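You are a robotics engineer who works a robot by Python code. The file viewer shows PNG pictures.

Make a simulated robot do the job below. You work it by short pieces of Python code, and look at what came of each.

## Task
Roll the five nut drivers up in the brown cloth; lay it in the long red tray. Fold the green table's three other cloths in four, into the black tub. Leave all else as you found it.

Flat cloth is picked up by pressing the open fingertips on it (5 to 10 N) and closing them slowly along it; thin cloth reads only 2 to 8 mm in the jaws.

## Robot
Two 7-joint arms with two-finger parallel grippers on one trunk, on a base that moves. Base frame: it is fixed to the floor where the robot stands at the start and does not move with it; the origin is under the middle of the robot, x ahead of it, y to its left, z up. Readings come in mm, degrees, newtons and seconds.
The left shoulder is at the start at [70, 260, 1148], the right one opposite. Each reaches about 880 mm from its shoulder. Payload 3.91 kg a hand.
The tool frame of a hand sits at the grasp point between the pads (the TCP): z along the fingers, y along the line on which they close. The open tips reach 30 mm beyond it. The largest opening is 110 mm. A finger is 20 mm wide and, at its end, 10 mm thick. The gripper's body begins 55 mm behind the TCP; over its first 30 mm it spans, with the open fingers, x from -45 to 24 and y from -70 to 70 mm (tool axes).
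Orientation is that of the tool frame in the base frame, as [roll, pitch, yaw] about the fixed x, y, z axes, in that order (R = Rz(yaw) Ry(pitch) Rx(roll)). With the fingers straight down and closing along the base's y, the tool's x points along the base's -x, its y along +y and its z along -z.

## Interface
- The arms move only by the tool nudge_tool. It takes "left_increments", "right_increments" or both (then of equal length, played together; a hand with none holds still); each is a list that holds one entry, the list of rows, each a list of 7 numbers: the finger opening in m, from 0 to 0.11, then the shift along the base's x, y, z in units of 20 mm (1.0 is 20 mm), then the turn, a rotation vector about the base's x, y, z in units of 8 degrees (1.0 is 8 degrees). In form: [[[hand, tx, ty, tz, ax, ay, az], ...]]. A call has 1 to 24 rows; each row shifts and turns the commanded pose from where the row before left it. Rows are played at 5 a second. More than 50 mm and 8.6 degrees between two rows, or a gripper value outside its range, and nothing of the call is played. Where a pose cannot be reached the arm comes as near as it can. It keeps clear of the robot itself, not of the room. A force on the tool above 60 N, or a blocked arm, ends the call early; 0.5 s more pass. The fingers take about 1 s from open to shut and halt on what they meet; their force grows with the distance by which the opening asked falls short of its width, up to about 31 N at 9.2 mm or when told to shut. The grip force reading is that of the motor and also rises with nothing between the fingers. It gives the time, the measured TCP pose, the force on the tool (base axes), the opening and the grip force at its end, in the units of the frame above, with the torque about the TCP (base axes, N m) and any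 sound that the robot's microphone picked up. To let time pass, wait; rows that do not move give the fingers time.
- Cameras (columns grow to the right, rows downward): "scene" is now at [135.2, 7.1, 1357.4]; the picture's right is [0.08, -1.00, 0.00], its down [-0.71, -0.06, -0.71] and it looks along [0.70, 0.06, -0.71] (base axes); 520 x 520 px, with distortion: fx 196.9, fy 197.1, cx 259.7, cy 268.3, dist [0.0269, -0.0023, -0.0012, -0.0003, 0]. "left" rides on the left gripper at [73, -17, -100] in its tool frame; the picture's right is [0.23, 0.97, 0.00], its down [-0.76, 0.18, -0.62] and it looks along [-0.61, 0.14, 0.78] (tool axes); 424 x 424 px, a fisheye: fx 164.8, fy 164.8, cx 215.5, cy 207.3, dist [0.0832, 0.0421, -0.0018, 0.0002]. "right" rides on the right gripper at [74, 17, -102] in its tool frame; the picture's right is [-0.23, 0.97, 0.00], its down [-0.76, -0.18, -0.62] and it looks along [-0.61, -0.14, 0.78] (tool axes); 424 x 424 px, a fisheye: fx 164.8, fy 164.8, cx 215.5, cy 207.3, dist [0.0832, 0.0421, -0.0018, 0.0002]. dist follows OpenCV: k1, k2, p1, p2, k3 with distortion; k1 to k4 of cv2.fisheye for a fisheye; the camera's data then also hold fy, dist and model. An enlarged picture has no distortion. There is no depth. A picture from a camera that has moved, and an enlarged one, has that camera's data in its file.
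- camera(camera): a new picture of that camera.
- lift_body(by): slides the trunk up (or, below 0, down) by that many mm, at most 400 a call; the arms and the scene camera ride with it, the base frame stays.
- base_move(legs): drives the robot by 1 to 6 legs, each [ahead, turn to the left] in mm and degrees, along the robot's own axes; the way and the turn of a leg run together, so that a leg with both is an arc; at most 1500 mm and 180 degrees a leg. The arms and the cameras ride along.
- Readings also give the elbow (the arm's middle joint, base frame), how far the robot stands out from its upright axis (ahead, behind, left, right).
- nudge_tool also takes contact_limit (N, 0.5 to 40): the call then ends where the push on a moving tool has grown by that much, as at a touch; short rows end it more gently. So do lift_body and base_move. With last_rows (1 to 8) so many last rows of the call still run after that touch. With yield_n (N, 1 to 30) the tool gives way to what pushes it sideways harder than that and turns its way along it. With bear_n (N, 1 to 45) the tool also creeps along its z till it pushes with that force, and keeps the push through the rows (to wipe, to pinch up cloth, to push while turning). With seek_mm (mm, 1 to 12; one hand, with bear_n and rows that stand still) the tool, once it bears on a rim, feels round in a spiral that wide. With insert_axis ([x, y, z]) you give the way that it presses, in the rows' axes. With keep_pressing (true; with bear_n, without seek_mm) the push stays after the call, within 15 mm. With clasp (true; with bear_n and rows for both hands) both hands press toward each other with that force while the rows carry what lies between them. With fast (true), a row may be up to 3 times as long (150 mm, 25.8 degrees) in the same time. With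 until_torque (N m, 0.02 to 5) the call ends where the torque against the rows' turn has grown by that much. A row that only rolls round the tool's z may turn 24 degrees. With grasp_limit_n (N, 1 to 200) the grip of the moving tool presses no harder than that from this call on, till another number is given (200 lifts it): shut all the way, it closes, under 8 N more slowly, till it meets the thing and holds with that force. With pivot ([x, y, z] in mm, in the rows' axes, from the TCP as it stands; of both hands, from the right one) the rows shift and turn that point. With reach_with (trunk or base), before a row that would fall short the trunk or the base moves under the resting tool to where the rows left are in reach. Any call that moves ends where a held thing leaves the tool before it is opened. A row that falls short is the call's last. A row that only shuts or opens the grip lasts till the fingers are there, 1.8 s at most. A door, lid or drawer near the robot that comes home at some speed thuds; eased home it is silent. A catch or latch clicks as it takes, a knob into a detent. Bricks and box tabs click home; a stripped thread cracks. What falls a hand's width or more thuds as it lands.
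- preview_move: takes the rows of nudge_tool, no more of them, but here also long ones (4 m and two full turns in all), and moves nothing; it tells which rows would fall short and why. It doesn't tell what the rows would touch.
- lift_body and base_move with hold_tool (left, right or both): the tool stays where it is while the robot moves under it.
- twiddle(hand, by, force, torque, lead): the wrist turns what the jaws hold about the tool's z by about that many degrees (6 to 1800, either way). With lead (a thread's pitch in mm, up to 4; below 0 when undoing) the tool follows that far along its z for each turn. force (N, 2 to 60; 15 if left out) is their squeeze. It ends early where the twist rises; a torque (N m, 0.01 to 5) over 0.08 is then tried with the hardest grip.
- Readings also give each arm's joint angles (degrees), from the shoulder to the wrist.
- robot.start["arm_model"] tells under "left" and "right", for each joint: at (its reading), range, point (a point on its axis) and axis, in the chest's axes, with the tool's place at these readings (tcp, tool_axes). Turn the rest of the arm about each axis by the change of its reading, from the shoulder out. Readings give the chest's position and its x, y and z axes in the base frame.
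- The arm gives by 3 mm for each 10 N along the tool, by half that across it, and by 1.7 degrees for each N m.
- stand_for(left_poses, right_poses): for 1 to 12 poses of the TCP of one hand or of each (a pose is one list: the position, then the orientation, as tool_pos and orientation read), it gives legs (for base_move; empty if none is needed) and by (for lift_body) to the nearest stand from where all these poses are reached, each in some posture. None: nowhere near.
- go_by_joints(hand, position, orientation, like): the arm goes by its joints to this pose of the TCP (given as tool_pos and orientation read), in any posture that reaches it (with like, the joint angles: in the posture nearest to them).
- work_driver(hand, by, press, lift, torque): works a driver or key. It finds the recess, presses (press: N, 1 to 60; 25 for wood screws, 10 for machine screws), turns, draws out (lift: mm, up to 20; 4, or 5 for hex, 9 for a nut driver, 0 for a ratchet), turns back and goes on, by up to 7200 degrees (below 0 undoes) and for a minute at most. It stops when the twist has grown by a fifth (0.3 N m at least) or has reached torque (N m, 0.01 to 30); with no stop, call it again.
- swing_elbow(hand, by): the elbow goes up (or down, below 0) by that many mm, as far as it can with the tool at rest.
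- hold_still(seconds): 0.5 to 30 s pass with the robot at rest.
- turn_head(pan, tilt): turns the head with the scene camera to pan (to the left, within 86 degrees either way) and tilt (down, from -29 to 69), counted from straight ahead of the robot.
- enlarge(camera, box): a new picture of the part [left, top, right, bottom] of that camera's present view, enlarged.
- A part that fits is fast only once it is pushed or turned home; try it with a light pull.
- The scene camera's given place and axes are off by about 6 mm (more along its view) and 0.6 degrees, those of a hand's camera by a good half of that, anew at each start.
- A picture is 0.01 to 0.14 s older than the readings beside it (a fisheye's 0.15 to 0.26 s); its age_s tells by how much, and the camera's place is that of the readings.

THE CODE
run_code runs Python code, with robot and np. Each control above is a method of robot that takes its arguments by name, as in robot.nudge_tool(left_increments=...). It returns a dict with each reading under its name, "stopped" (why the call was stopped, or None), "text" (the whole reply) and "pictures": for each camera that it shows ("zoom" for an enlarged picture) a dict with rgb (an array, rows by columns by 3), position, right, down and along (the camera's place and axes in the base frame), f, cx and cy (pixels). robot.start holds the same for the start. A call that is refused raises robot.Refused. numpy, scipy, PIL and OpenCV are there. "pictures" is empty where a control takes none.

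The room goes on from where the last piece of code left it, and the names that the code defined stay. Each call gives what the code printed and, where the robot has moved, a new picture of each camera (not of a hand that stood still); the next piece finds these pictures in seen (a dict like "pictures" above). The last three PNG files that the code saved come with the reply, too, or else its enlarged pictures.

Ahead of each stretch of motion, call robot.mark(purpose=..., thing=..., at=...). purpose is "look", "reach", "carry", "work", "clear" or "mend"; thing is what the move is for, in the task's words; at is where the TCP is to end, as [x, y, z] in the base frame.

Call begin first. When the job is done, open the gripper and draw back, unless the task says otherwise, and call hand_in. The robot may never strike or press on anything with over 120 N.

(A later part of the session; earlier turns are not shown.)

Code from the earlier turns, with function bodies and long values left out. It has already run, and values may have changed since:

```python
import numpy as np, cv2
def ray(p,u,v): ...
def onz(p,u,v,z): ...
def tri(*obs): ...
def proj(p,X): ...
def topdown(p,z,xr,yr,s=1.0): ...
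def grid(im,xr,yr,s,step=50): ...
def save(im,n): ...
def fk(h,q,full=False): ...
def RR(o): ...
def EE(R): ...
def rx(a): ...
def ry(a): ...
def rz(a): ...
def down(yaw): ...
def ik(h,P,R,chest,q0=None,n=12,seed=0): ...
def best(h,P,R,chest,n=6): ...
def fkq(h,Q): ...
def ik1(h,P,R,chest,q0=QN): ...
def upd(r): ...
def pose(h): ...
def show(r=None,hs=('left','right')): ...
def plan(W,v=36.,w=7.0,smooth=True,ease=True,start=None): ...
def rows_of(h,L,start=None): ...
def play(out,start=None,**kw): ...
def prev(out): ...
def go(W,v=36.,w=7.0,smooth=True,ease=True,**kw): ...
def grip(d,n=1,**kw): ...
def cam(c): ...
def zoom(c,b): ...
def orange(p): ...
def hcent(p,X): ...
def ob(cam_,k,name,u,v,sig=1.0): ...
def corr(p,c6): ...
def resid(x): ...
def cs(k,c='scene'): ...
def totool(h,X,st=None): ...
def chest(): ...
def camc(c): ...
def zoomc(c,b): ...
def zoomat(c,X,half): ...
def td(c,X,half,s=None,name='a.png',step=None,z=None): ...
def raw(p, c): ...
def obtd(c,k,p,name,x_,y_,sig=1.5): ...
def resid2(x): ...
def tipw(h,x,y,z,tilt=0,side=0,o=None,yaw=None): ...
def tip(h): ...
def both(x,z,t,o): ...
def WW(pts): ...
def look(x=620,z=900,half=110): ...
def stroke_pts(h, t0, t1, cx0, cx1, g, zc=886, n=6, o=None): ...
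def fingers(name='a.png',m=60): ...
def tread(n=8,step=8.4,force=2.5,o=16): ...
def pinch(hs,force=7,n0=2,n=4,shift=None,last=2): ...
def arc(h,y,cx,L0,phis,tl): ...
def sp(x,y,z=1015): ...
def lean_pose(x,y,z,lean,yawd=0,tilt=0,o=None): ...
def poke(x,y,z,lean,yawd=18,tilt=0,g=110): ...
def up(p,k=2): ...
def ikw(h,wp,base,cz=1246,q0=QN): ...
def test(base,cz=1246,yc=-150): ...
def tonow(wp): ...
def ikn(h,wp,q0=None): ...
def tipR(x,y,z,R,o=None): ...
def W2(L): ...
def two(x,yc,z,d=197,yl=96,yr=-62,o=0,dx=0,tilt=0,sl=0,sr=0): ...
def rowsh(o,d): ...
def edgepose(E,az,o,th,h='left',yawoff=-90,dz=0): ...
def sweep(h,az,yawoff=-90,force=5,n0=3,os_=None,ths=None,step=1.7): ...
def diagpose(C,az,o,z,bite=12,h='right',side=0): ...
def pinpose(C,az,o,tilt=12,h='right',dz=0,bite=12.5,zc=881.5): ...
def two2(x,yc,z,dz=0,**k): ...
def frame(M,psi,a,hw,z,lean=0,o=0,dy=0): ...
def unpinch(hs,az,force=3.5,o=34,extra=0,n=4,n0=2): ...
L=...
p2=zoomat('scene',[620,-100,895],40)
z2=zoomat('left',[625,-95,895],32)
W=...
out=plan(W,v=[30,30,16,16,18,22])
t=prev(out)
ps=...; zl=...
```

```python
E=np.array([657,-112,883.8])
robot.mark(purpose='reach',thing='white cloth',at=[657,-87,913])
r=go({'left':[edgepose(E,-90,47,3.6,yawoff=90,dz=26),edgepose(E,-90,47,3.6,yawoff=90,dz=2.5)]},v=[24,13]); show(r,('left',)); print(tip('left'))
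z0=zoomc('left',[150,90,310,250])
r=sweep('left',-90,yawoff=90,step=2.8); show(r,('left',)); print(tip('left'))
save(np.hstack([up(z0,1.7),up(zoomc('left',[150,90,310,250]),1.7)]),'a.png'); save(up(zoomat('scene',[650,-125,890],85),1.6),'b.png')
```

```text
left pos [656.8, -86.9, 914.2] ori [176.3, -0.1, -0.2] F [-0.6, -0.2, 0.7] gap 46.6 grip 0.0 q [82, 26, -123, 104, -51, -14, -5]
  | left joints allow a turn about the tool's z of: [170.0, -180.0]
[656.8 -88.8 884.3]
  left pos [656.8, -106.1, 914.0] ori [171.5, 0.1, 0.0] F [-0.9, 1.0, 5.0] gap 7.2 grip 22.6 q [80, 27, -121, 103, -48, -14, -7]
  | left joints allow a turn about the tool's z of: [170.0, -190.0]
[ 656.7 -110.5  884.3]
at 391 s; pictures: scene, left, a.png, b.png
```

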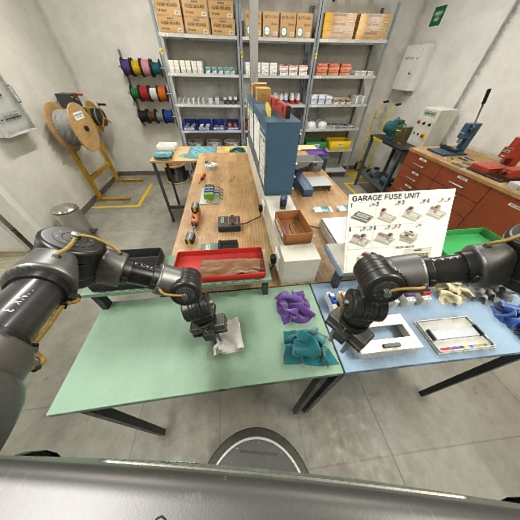

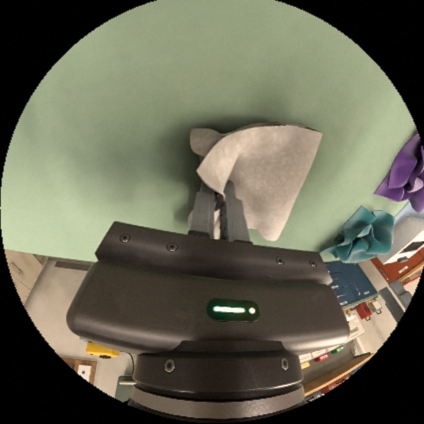

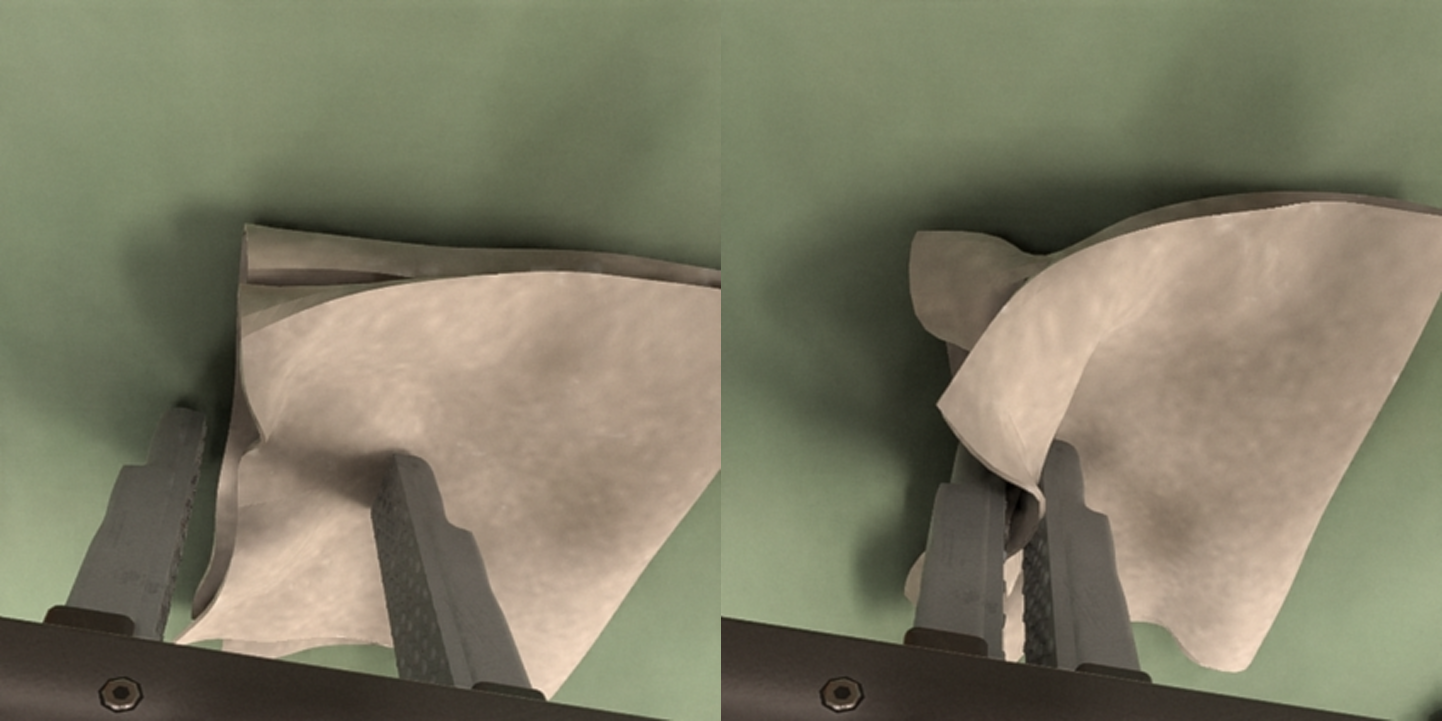

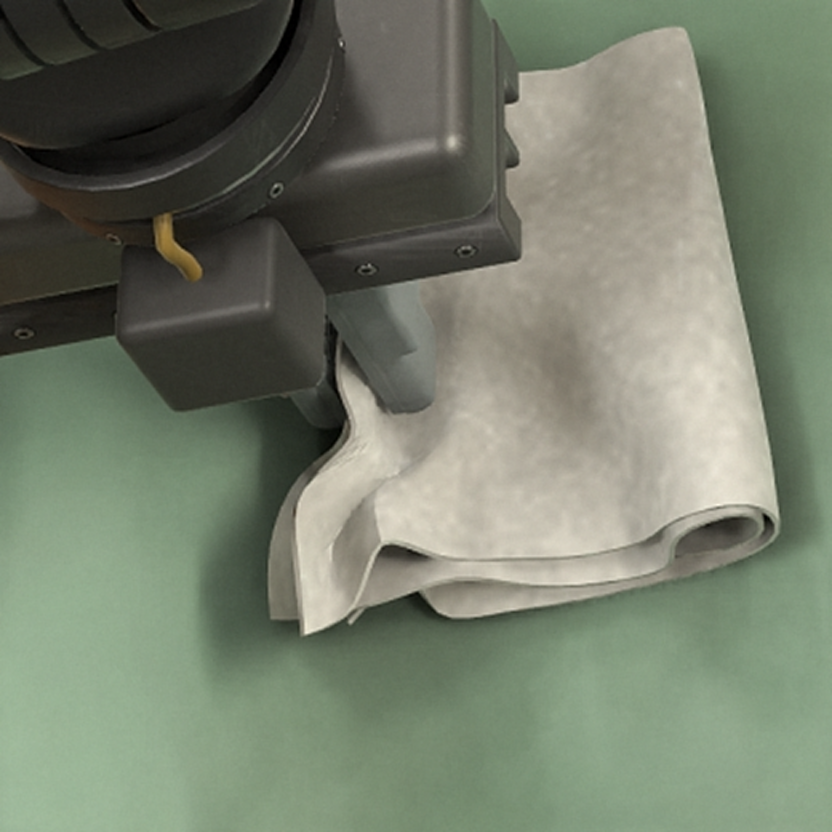

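```python
robot.mark(purpose='carry',thing='white cloth',at=[915,215,1040])
W={'left':[tipw('left',657,-110,915,yaw=0,side=15,o=0),tipw('left',680,-50,1040,yaw=0,side=28,o=0)]}
out=plan(W,v=[16,30]); t=prev(out); print(t)
if 'every row' in t:
    r=play(out); show(r,('left',)); print(tip('left'))
    save(up(zoomat('scene',[680,-70,1010],95),1.6),'a.png'); save(up(zoomc('left',[140,80,320,260]),2),'b.png')
```

```text
every row is in reach
  left pos [679.3, -36.2, 1065.2] ori [152.1, 0.0, 0.3] F [-0.8, 0.0, 0.2] gap 6.2 grip 20.8 q [94, 55, -114, 118, -43, 1, -18]
  | left joints allow a turn about the tool's z of: [150.0, -190.0]
[ 679.4  -50.2 1038.7]
at 394 s; pictures: scene, left, a.png, b.png
```

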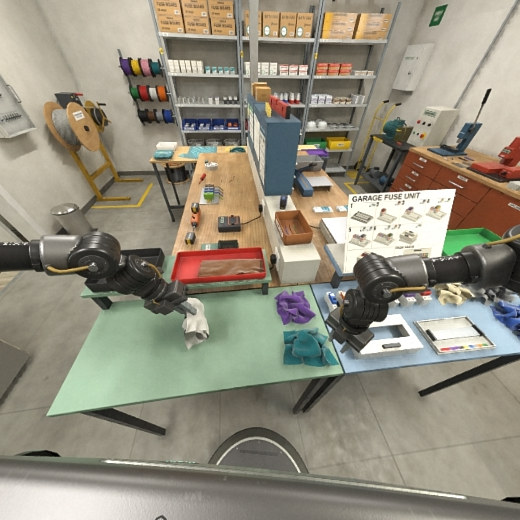

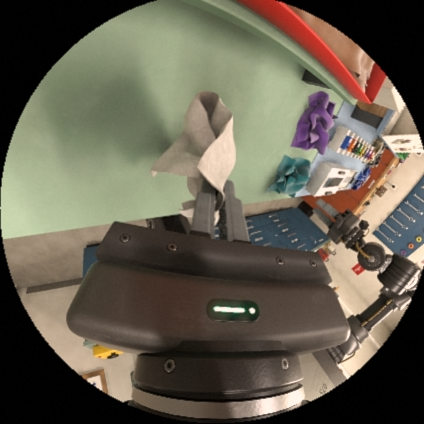

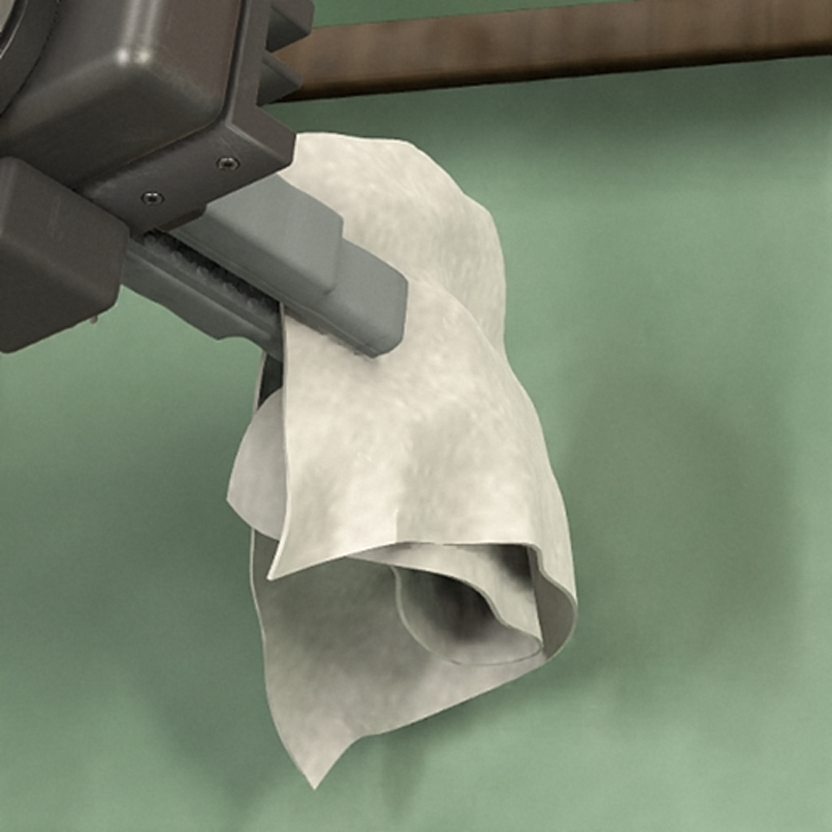

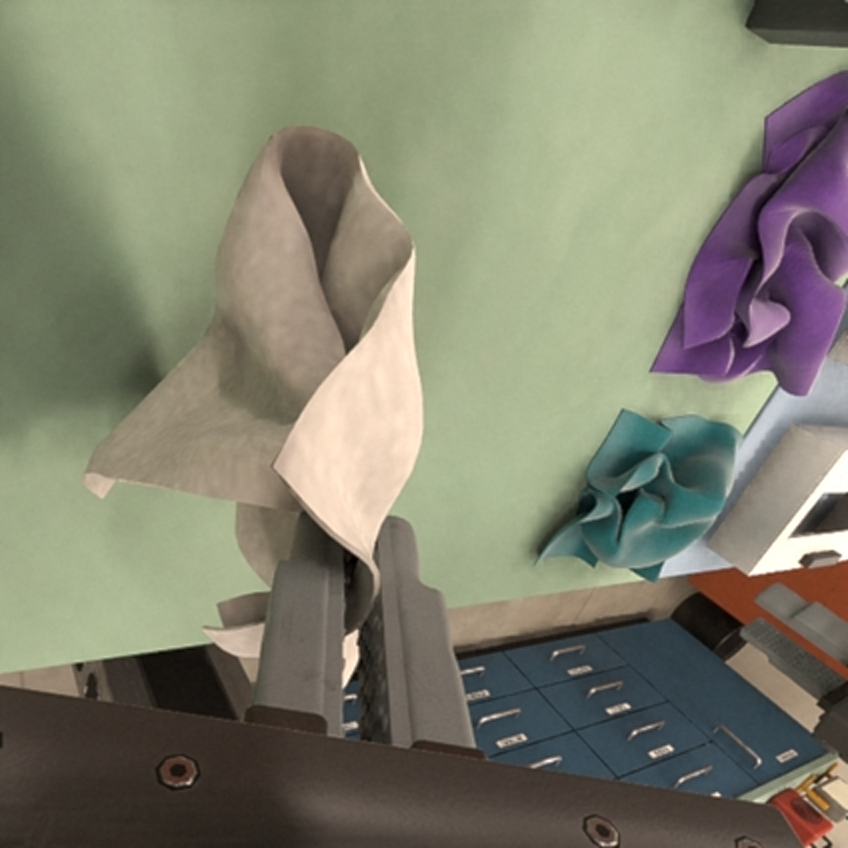

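```python
ps=zoomat('scene',[680,-70,1010],95); zl=zoomc('left',[140,80,320,260]); zr=zoomat('right',[670,-60,990],80)
save(up(zr,1.8),'a.png'); save(up(camc('right'),1.8),'b.png')
def P(n,a,b): print(n,tri((ps,a[0]/1.6,a[1]/1.6),(zl,b[0]/2,b[1]/2)))
P('L4 corner',(270,580),(204,629)); P('L2 corner',(228,497),(218,601)); P('L1 corner?',(314,788),(236,540)); P('L1 corner?',(314,788),(100,497))
for z in (930,950,970,990): print(z,'C',onz(ps,314/1.6,788/1.6,z).round(),'loop',onz(ps,548/1.6,655/1.6,z).round())
```

```text
L4 corner (array([ 629.4,  -27.5, 1007.9]), [0.5, 0.5])
L2 corner (array([ 648.4,  -22.1, 1019.7]), [3.8, 3.8])
L1 corner? (array([612.1, -43.7, 950.4]), [18.6, 18.6])
L1 corner? (array([620.1, -15.3, 909.5]), [1.0, 1.0])
930 C [611. -22. 930.] loop [640. -81. 930.]
950 C [602. -28. 950.] loop [631. -85. 950.]
970 C [593. -34. 970.] loop [621. -89. 970.]
990 C [584. -40. 990.] loop [611. -93. 990.]
at 394 s; pictures: a.png, b.png
```

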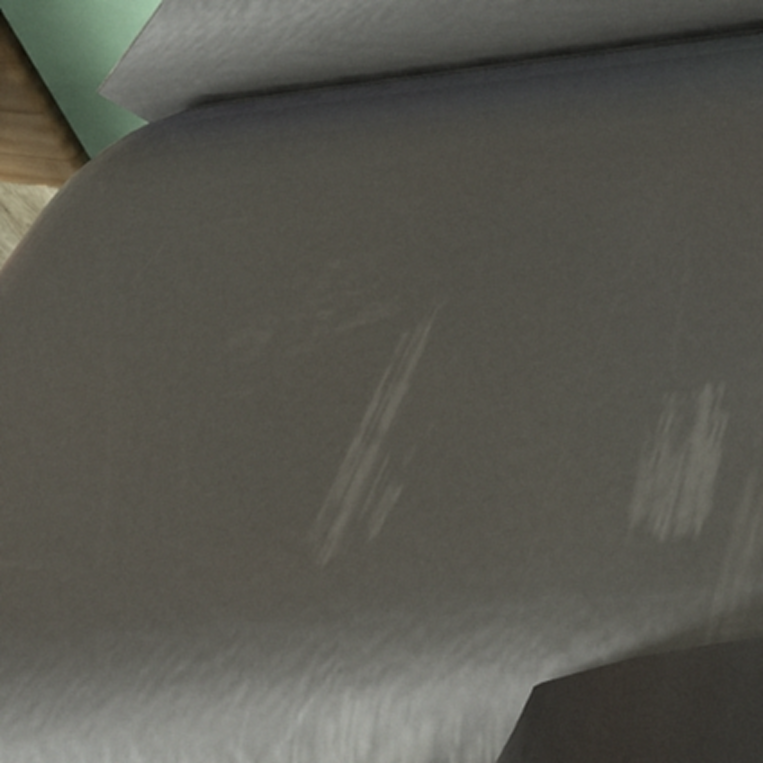

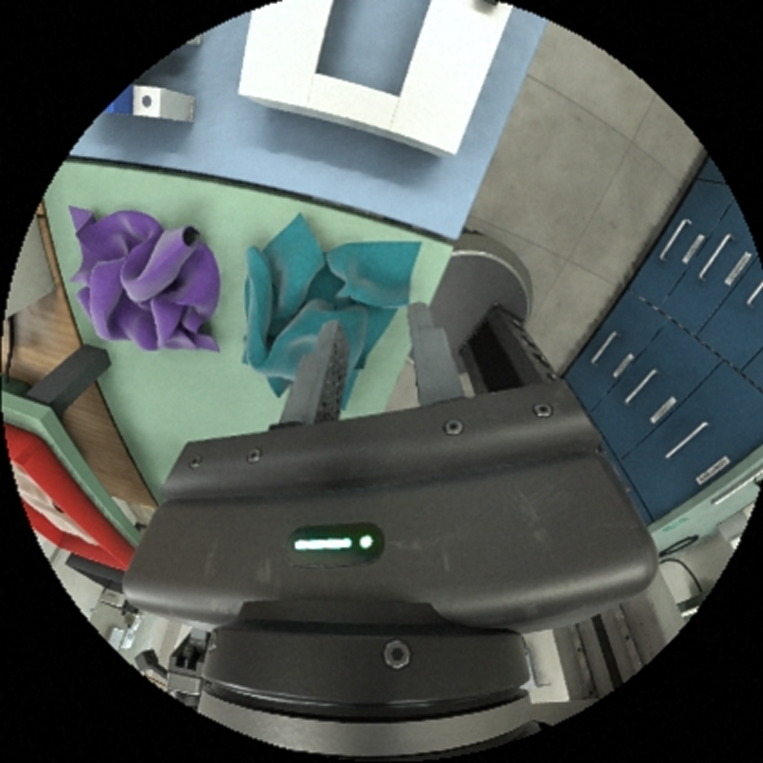

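```python
W={'left':[tipw('left',735,30,1150,yaw=0,side=28,tilt=-2,o=0),tipw('left',830,160,1202,yaw=0,side=26,tilt=-4,o=0),tipw('left',914,228,1200,yaw=0,side=25,tilt=-5,o=0),tipw('left',917,228,1143,yaw=0,side=25,tilt=-5,o=0),tipw('left',917,195,1121,yaw=0,side=25,tilt=-5,o=0),tipw('left',917,168,1096,yaw=0,side=25,tilt=-5,o=0)]}
out=plan(W,v=[32,34,30,20,14,14]); t=prev(out); print(t,len(out['left']))
if 'every row' in t:
    r=play(out); show(r,('left',)); print(tip('left'))
    save(up(zoomat('scene',[917,200,1050],110),1.6),'a.png'); save(up(zoomc('left',[100,70,320,290]),2),'b.png')
```

```text
left hand would fall short: row 14 (row 14: joint 3 at its end (1 is at the shoulder); short by 12.0 mm and 0.0 degrees; another posture of the arm reaches the last pose; with reach_with the robot looks for a place from which the rows are in reach) 23
at 394 s; pictures: scene
```

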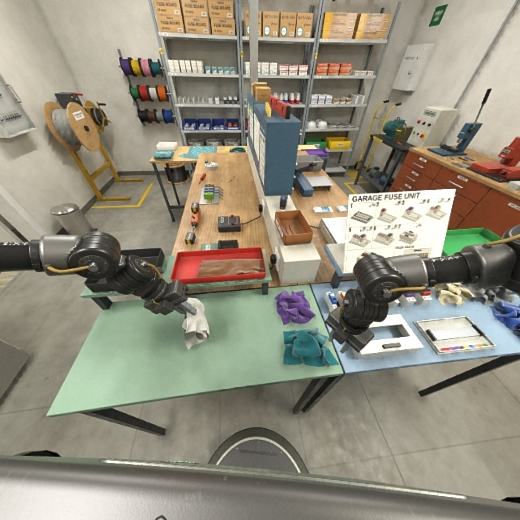

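```python
def lw(x,y,z,yaw,lean,o=0):
    R=rz(yaw)@rx(-lean)@down(0); return (np.array([x,y,z],float)-30*R[:,2],R,o)
W={'left':[lw(735,30,1150,30,28),lw(815,140,1202,70,27),lw(895,185,1200,90,26),lw(897,185,1143,90,26),lw(925,185,1121,90,26),lw(950,185,1096,90,26)]}
out=plan(W,v=[32,34,30,20,14,14]); t=prev(out); print(t,len(out['left']))
if 'every row' in t:
    r=play(out); show(r,('left',)); print(tip('left'))
    save(up(zoomat('scene',[917,200,1050],110),1.6),'a.png'); save(up(zoomc('left',[100,70,320,290]),2),'b.png')
```

```text
every row is in reach 23
  left pos [937.6, 184.8, 1123.2] ori [154.1, -0.3, 89.6] F [-0.7, 0.2, 0.3] gap 6.0 grip 19.6 q [99, 51, -113, 70, -55, -2, 32]
  | left joints allow a turn about the tool's z of: [220.0, -150.0]
[ 950.7  184.8 1096.2]
at 399 s; pictures: scene, left, a.png, b.png
```

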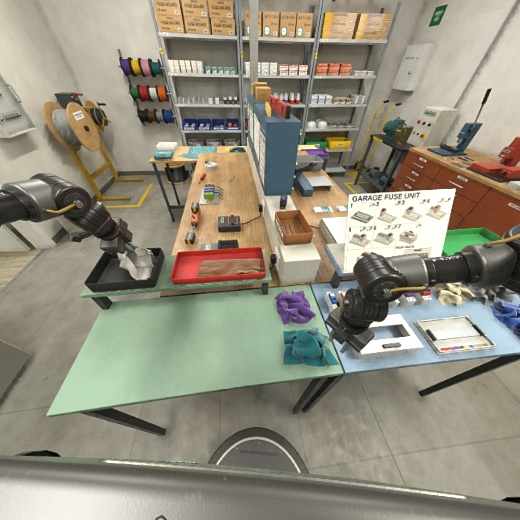

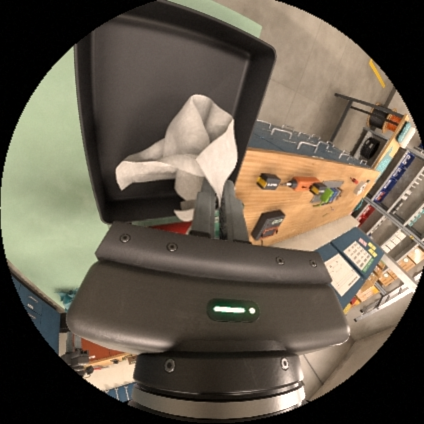

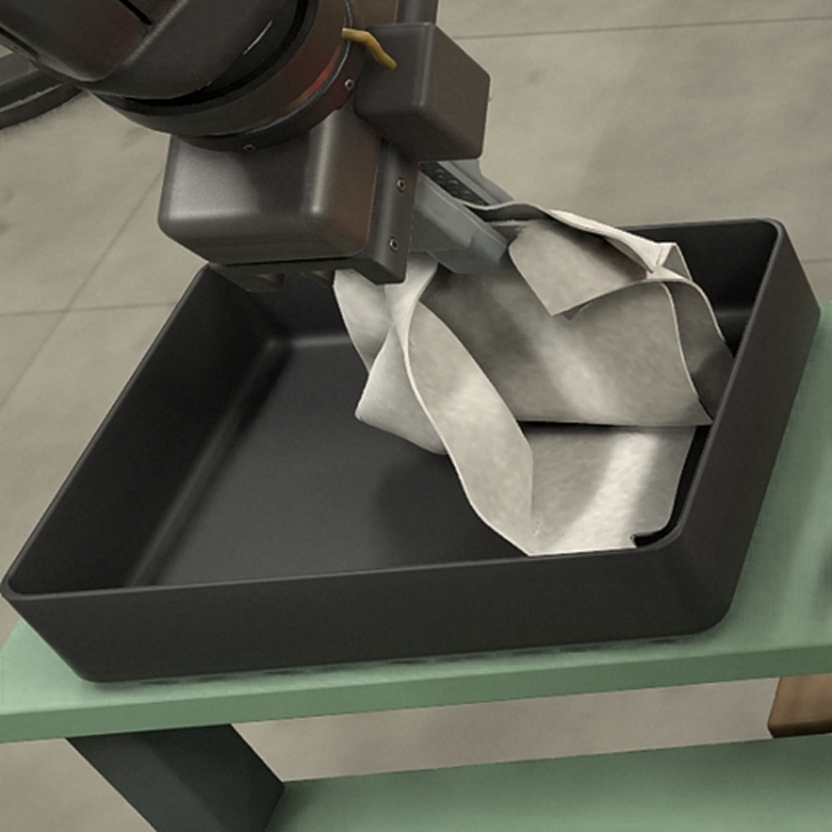

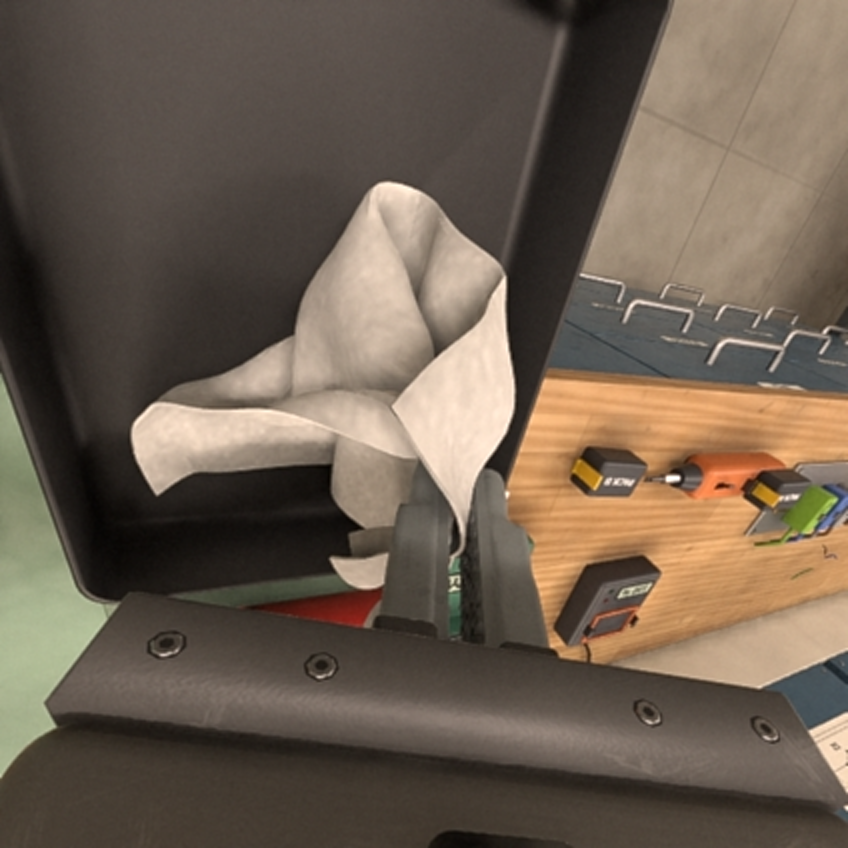

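```python
W={'left':[lw(936,188,1072,90,25),lw(912,191,1046,90,22),lw(900,192,1026,90,18)]}
out=plan(W,v=14); t=prev(out); print(t,len(out['left']))
if 'every row' in t:
    r=play(out); show(r,('left',)); print(tip('left'))
    save(up(zoomat('scene',[917,200,1030],100),1.6),'a.png'); save(up(zoomc('left',[110,60,340,290]),2),'b.png')
```

```text
every row is in reach 8
  left pos [890.1, 192.2, 1054.3] ori [161.7, 0.1, 90.1] F [-0.4, 0.3, 1.0] gap 6.0 grip 19.5 q [94, 53, -115, 74, -54, -1, 34]
  | left joints allow a turn about the tool's z of: [220.0, -150.0]
[ 899.5  192.2 1025.8]
at 401 s; pictures: scene, left, a.png, b.png
```

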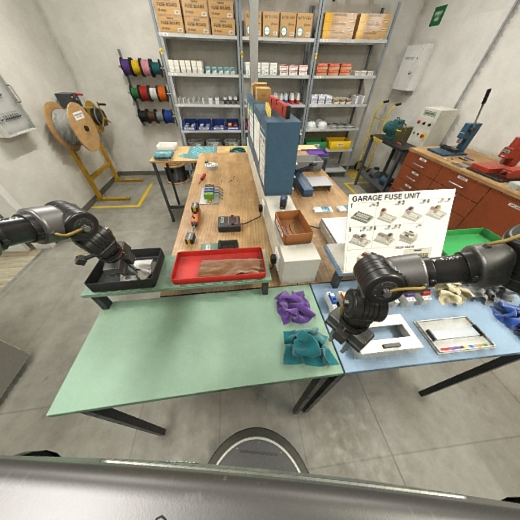

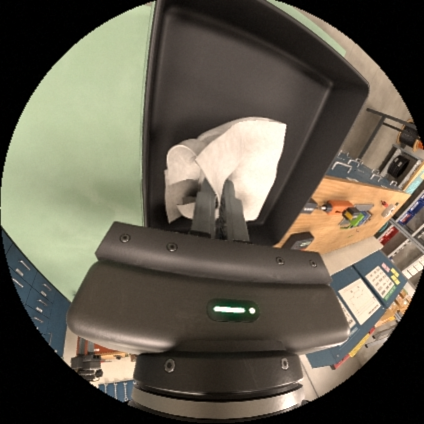

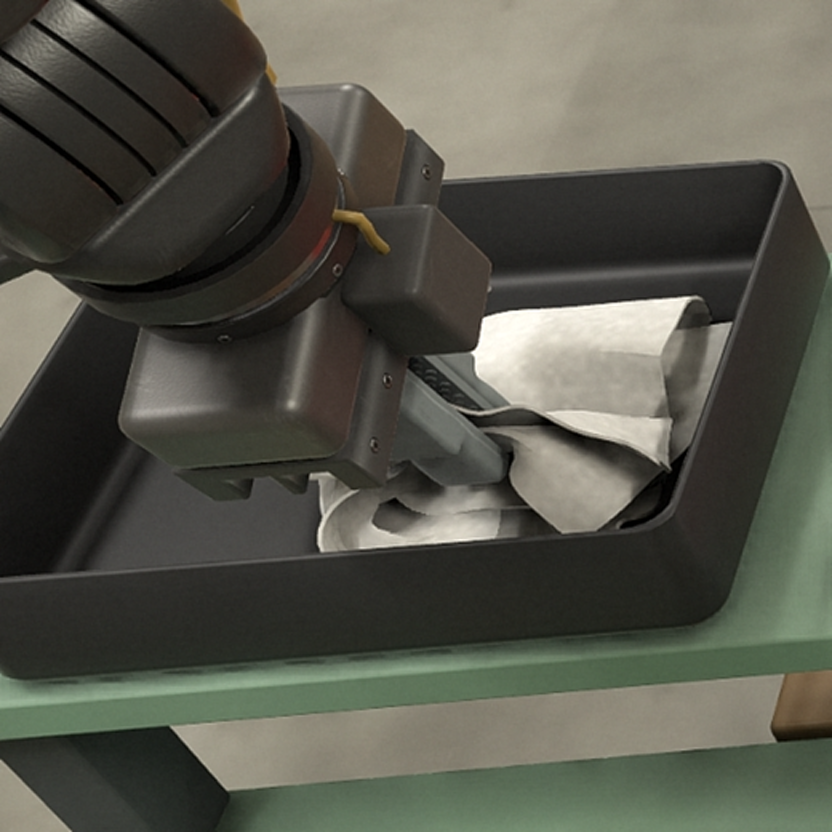

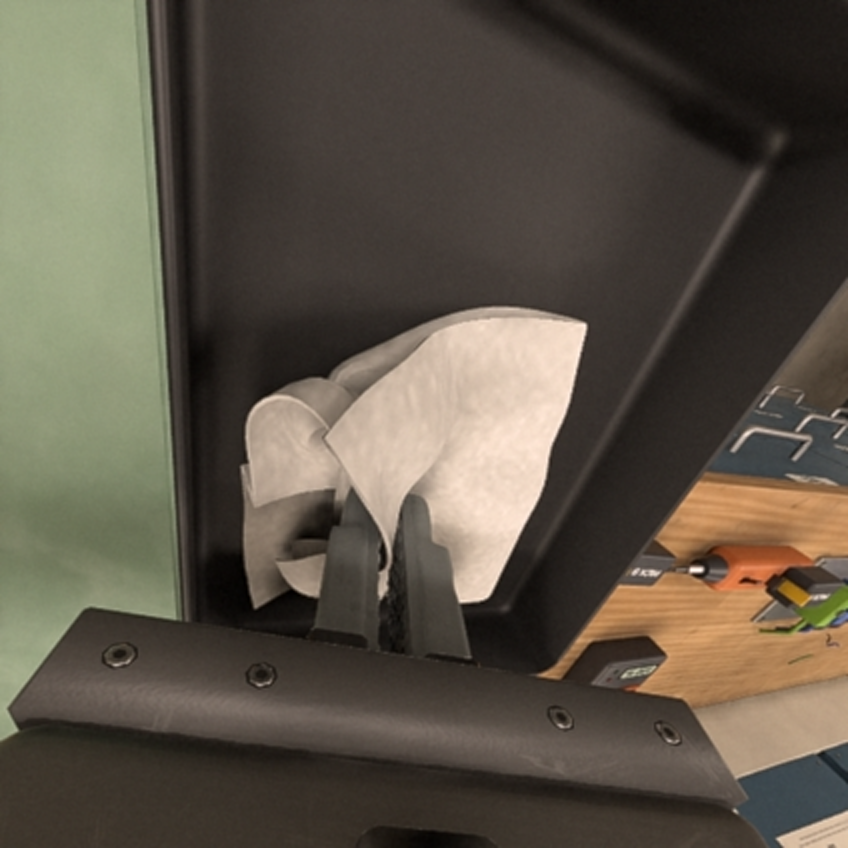

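```python
pl,il=td('left',[915,195,1008],100,name='a.png',step=20); save(up(zoomc('left',[165,140,245,220]),2),'b.png')
```

```text
at 401 s; pictures: a.png, b.png
```

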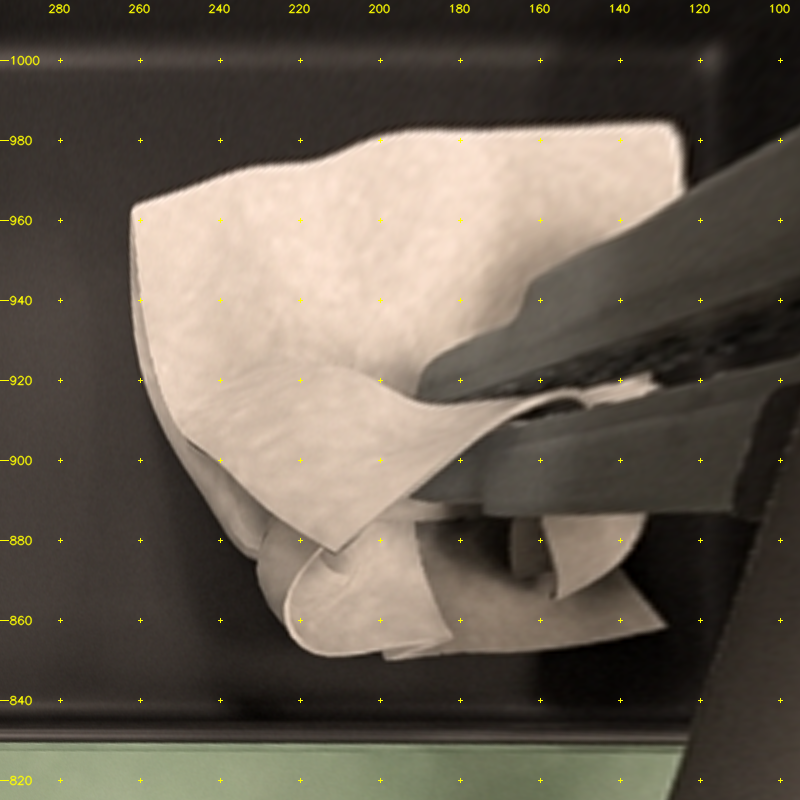

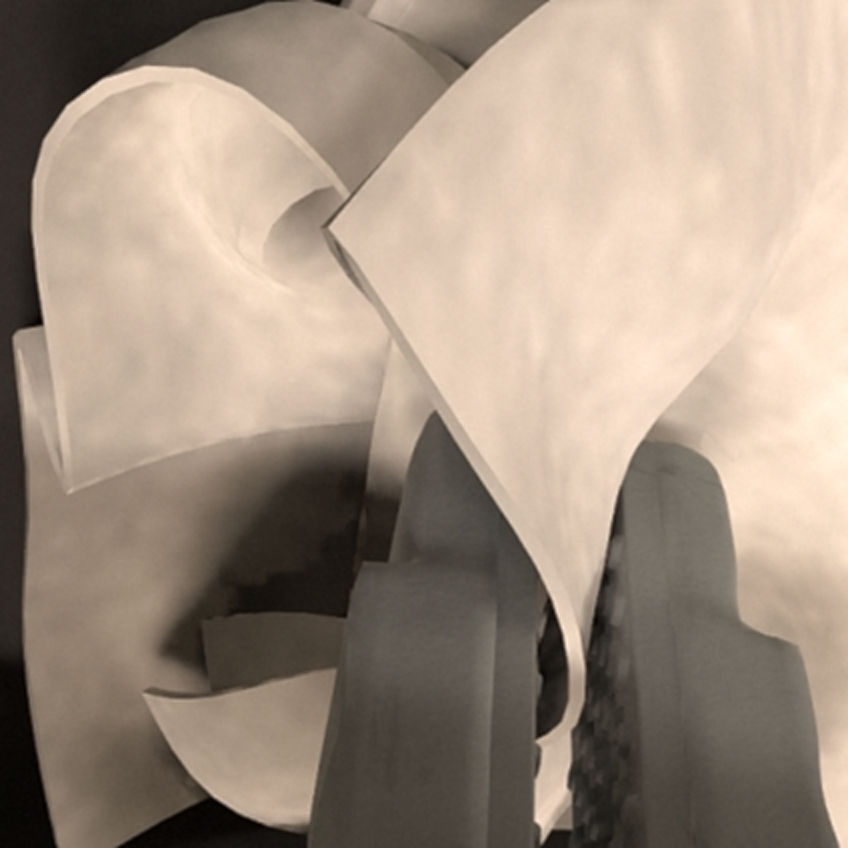

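```python
robot.mark(purpose='clear',thing='white cloth',at=[880,200,1110])
L=[lw(898,195,1020,90,15),lw(897,198,1015,90,12),lw(893,199,1015,90,11,14),lw(888,200,1016,90,10,27),lw(884,200,1019,90,10,38),lw(882,200,1032,90,10,40),lw(880,200,1055,90,10,40),lw(878,200,1078,90,10,40),lw(876,200,1090,90,10,40)]
t=prev({'left':L}); print(t)
if 'every row' in t:
    r=play({'left':L}); show(r,('left',)); print(tip('left'))
    save(up(zoomat('scene',[917,200,1030],100),1.6),'a.png'); pl,il=td('left',[915,195,1008],100,name='b.png',step=20); save(up(pl,2),'c.png')
```

```text
every row is in reach
  left pos [871.1, 200.0, 1119.0] ori [170.0, 0.1, 89.9] F [-0.7, 0.0, 0.5] gap 41.0 grip 0.1 q [104, 51, -117, 72, -68, 8, 32]
  | left joints allow a turn about the tool's z of: [210.0, -140.0]
[ 876.3  199.9 1089.5]
at 403 s; pictures: scene, left, a.png, b.png, c.png
```

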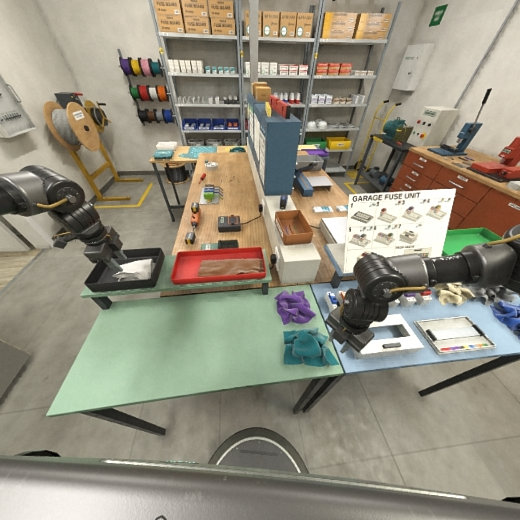

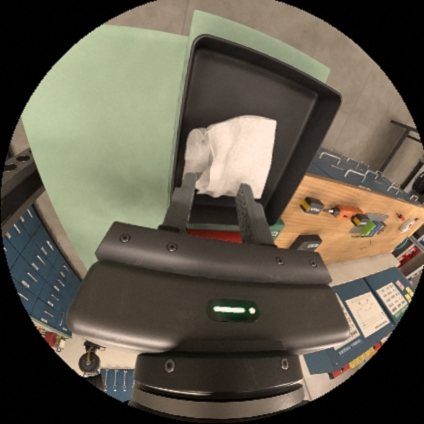

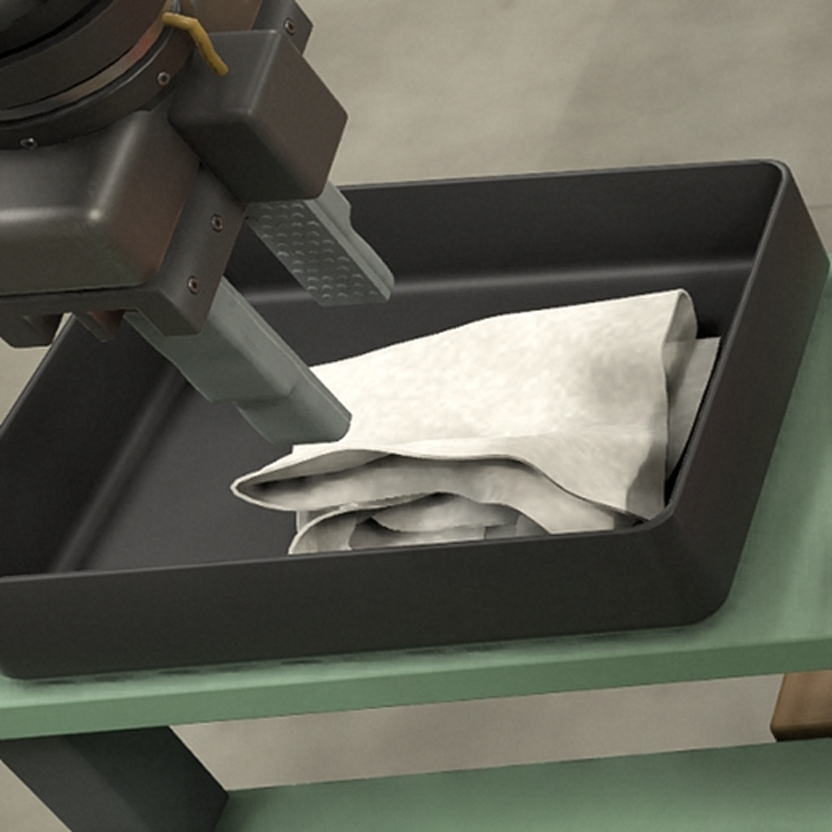

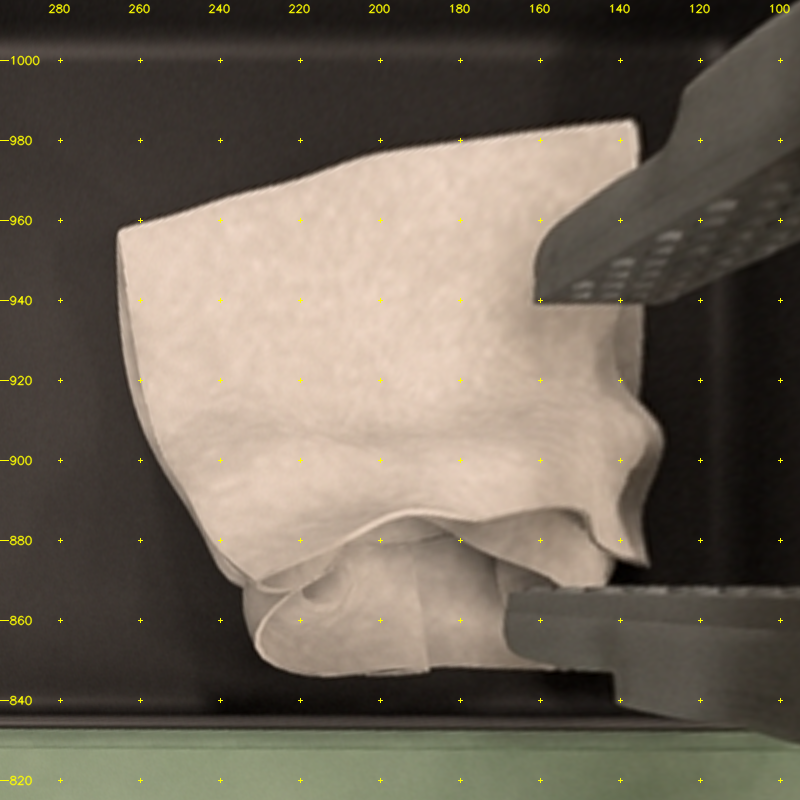

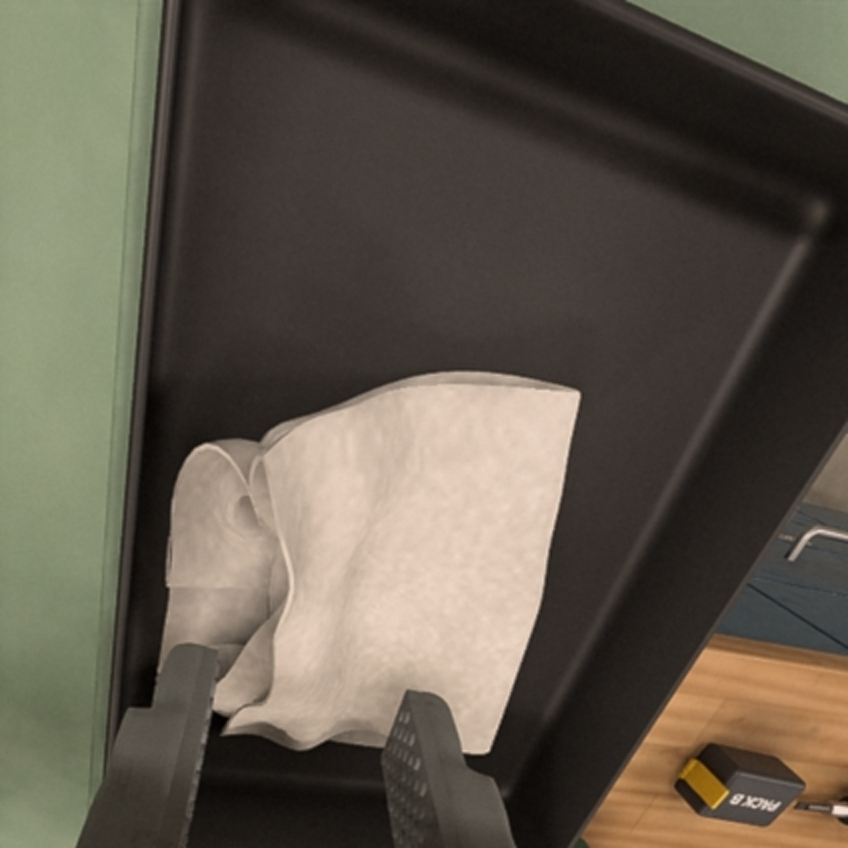

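```python
ps=zoomat('scene',[880,190,1020],62); zl=zoomc('left',[175,120,255,200]); save(up(ps,1.7),'a.png'); save(up(zl,2),'b.png')
```

```text
at 403 s; pictures: a.png, b.png
```

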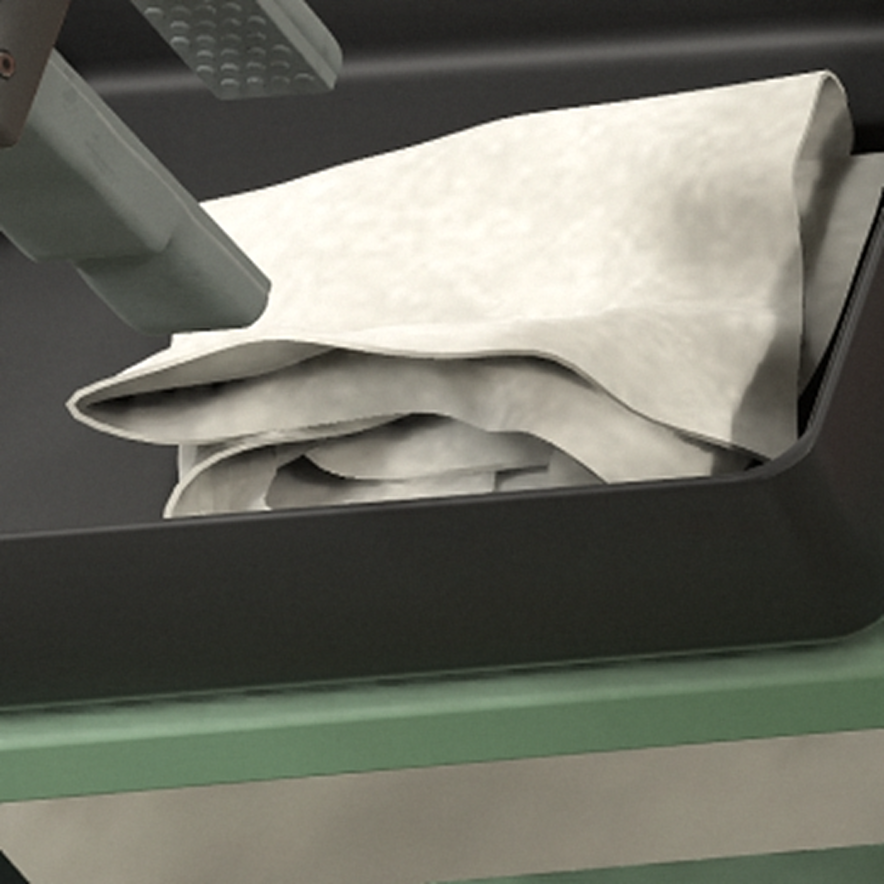

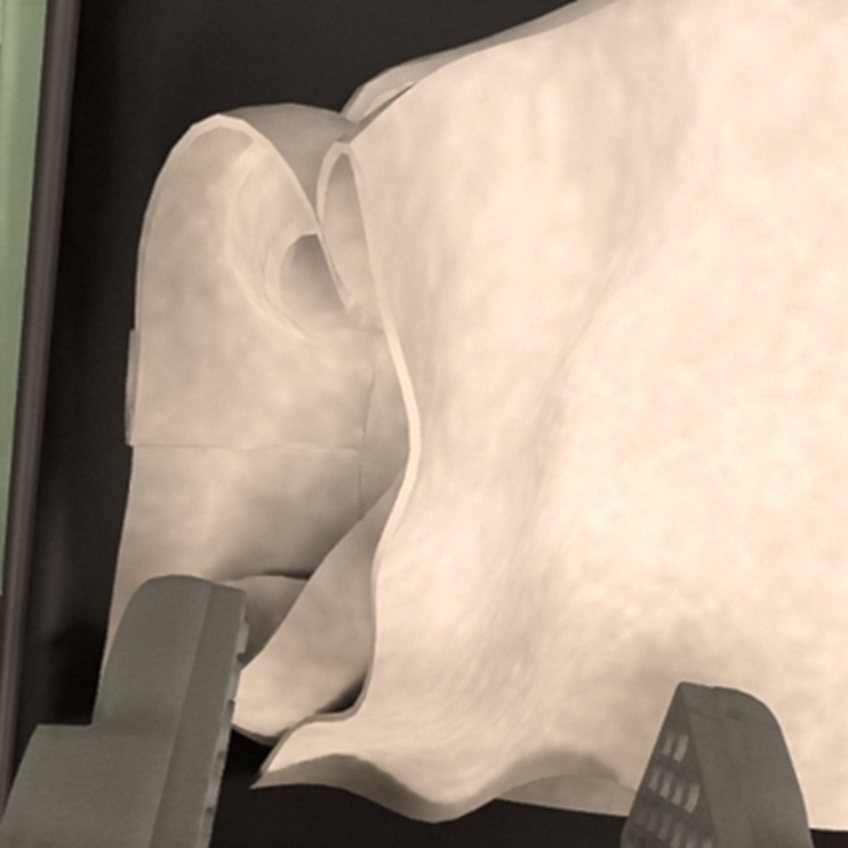

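```python
robot.mark(purpose='work',thing='white cloth',at=[866,190,1040])
W={'left':[lw(922,190,1055,90,6,4),lw(924,190,1012,90,5,4),lw(895,190,1010.5,90,4,4),lw(864,190,1009.5,90,3,4),lw(864,195,1040,90,3,4),lw(862,200,1095,90,6,20)]}
out=plan(W,v=[26,18,13,13,18,26]); t=prev(out); print(t,len(out['left']))
if 'every row' in t:
    r=play(out); show(r,('left',)); print(tip('left'))
    save(up(zoomat('scene',[917,200,1030],100),1.6),'a.png'); pl,il=td('left',[915,195,1008],100,name='b.png',step=20); save(up(pl,2),'c.png')
```

```text
every row is in reach 15
  left pos [858.7, 200.1, 1125.2] ori [174.2, -0.2, 90.2] F [-0.6, 0.1, 0.5] gap 20.2 grip 0.0 q [103, 50, -115, 70, -73, 10, 31]
  | left joints allow a turn about the tool's z of: [210.0, -140.0]
[ 861.7  200.2 1095.4]
at 407 s; pictures: scene, left, a.png, b.png, c.png
```

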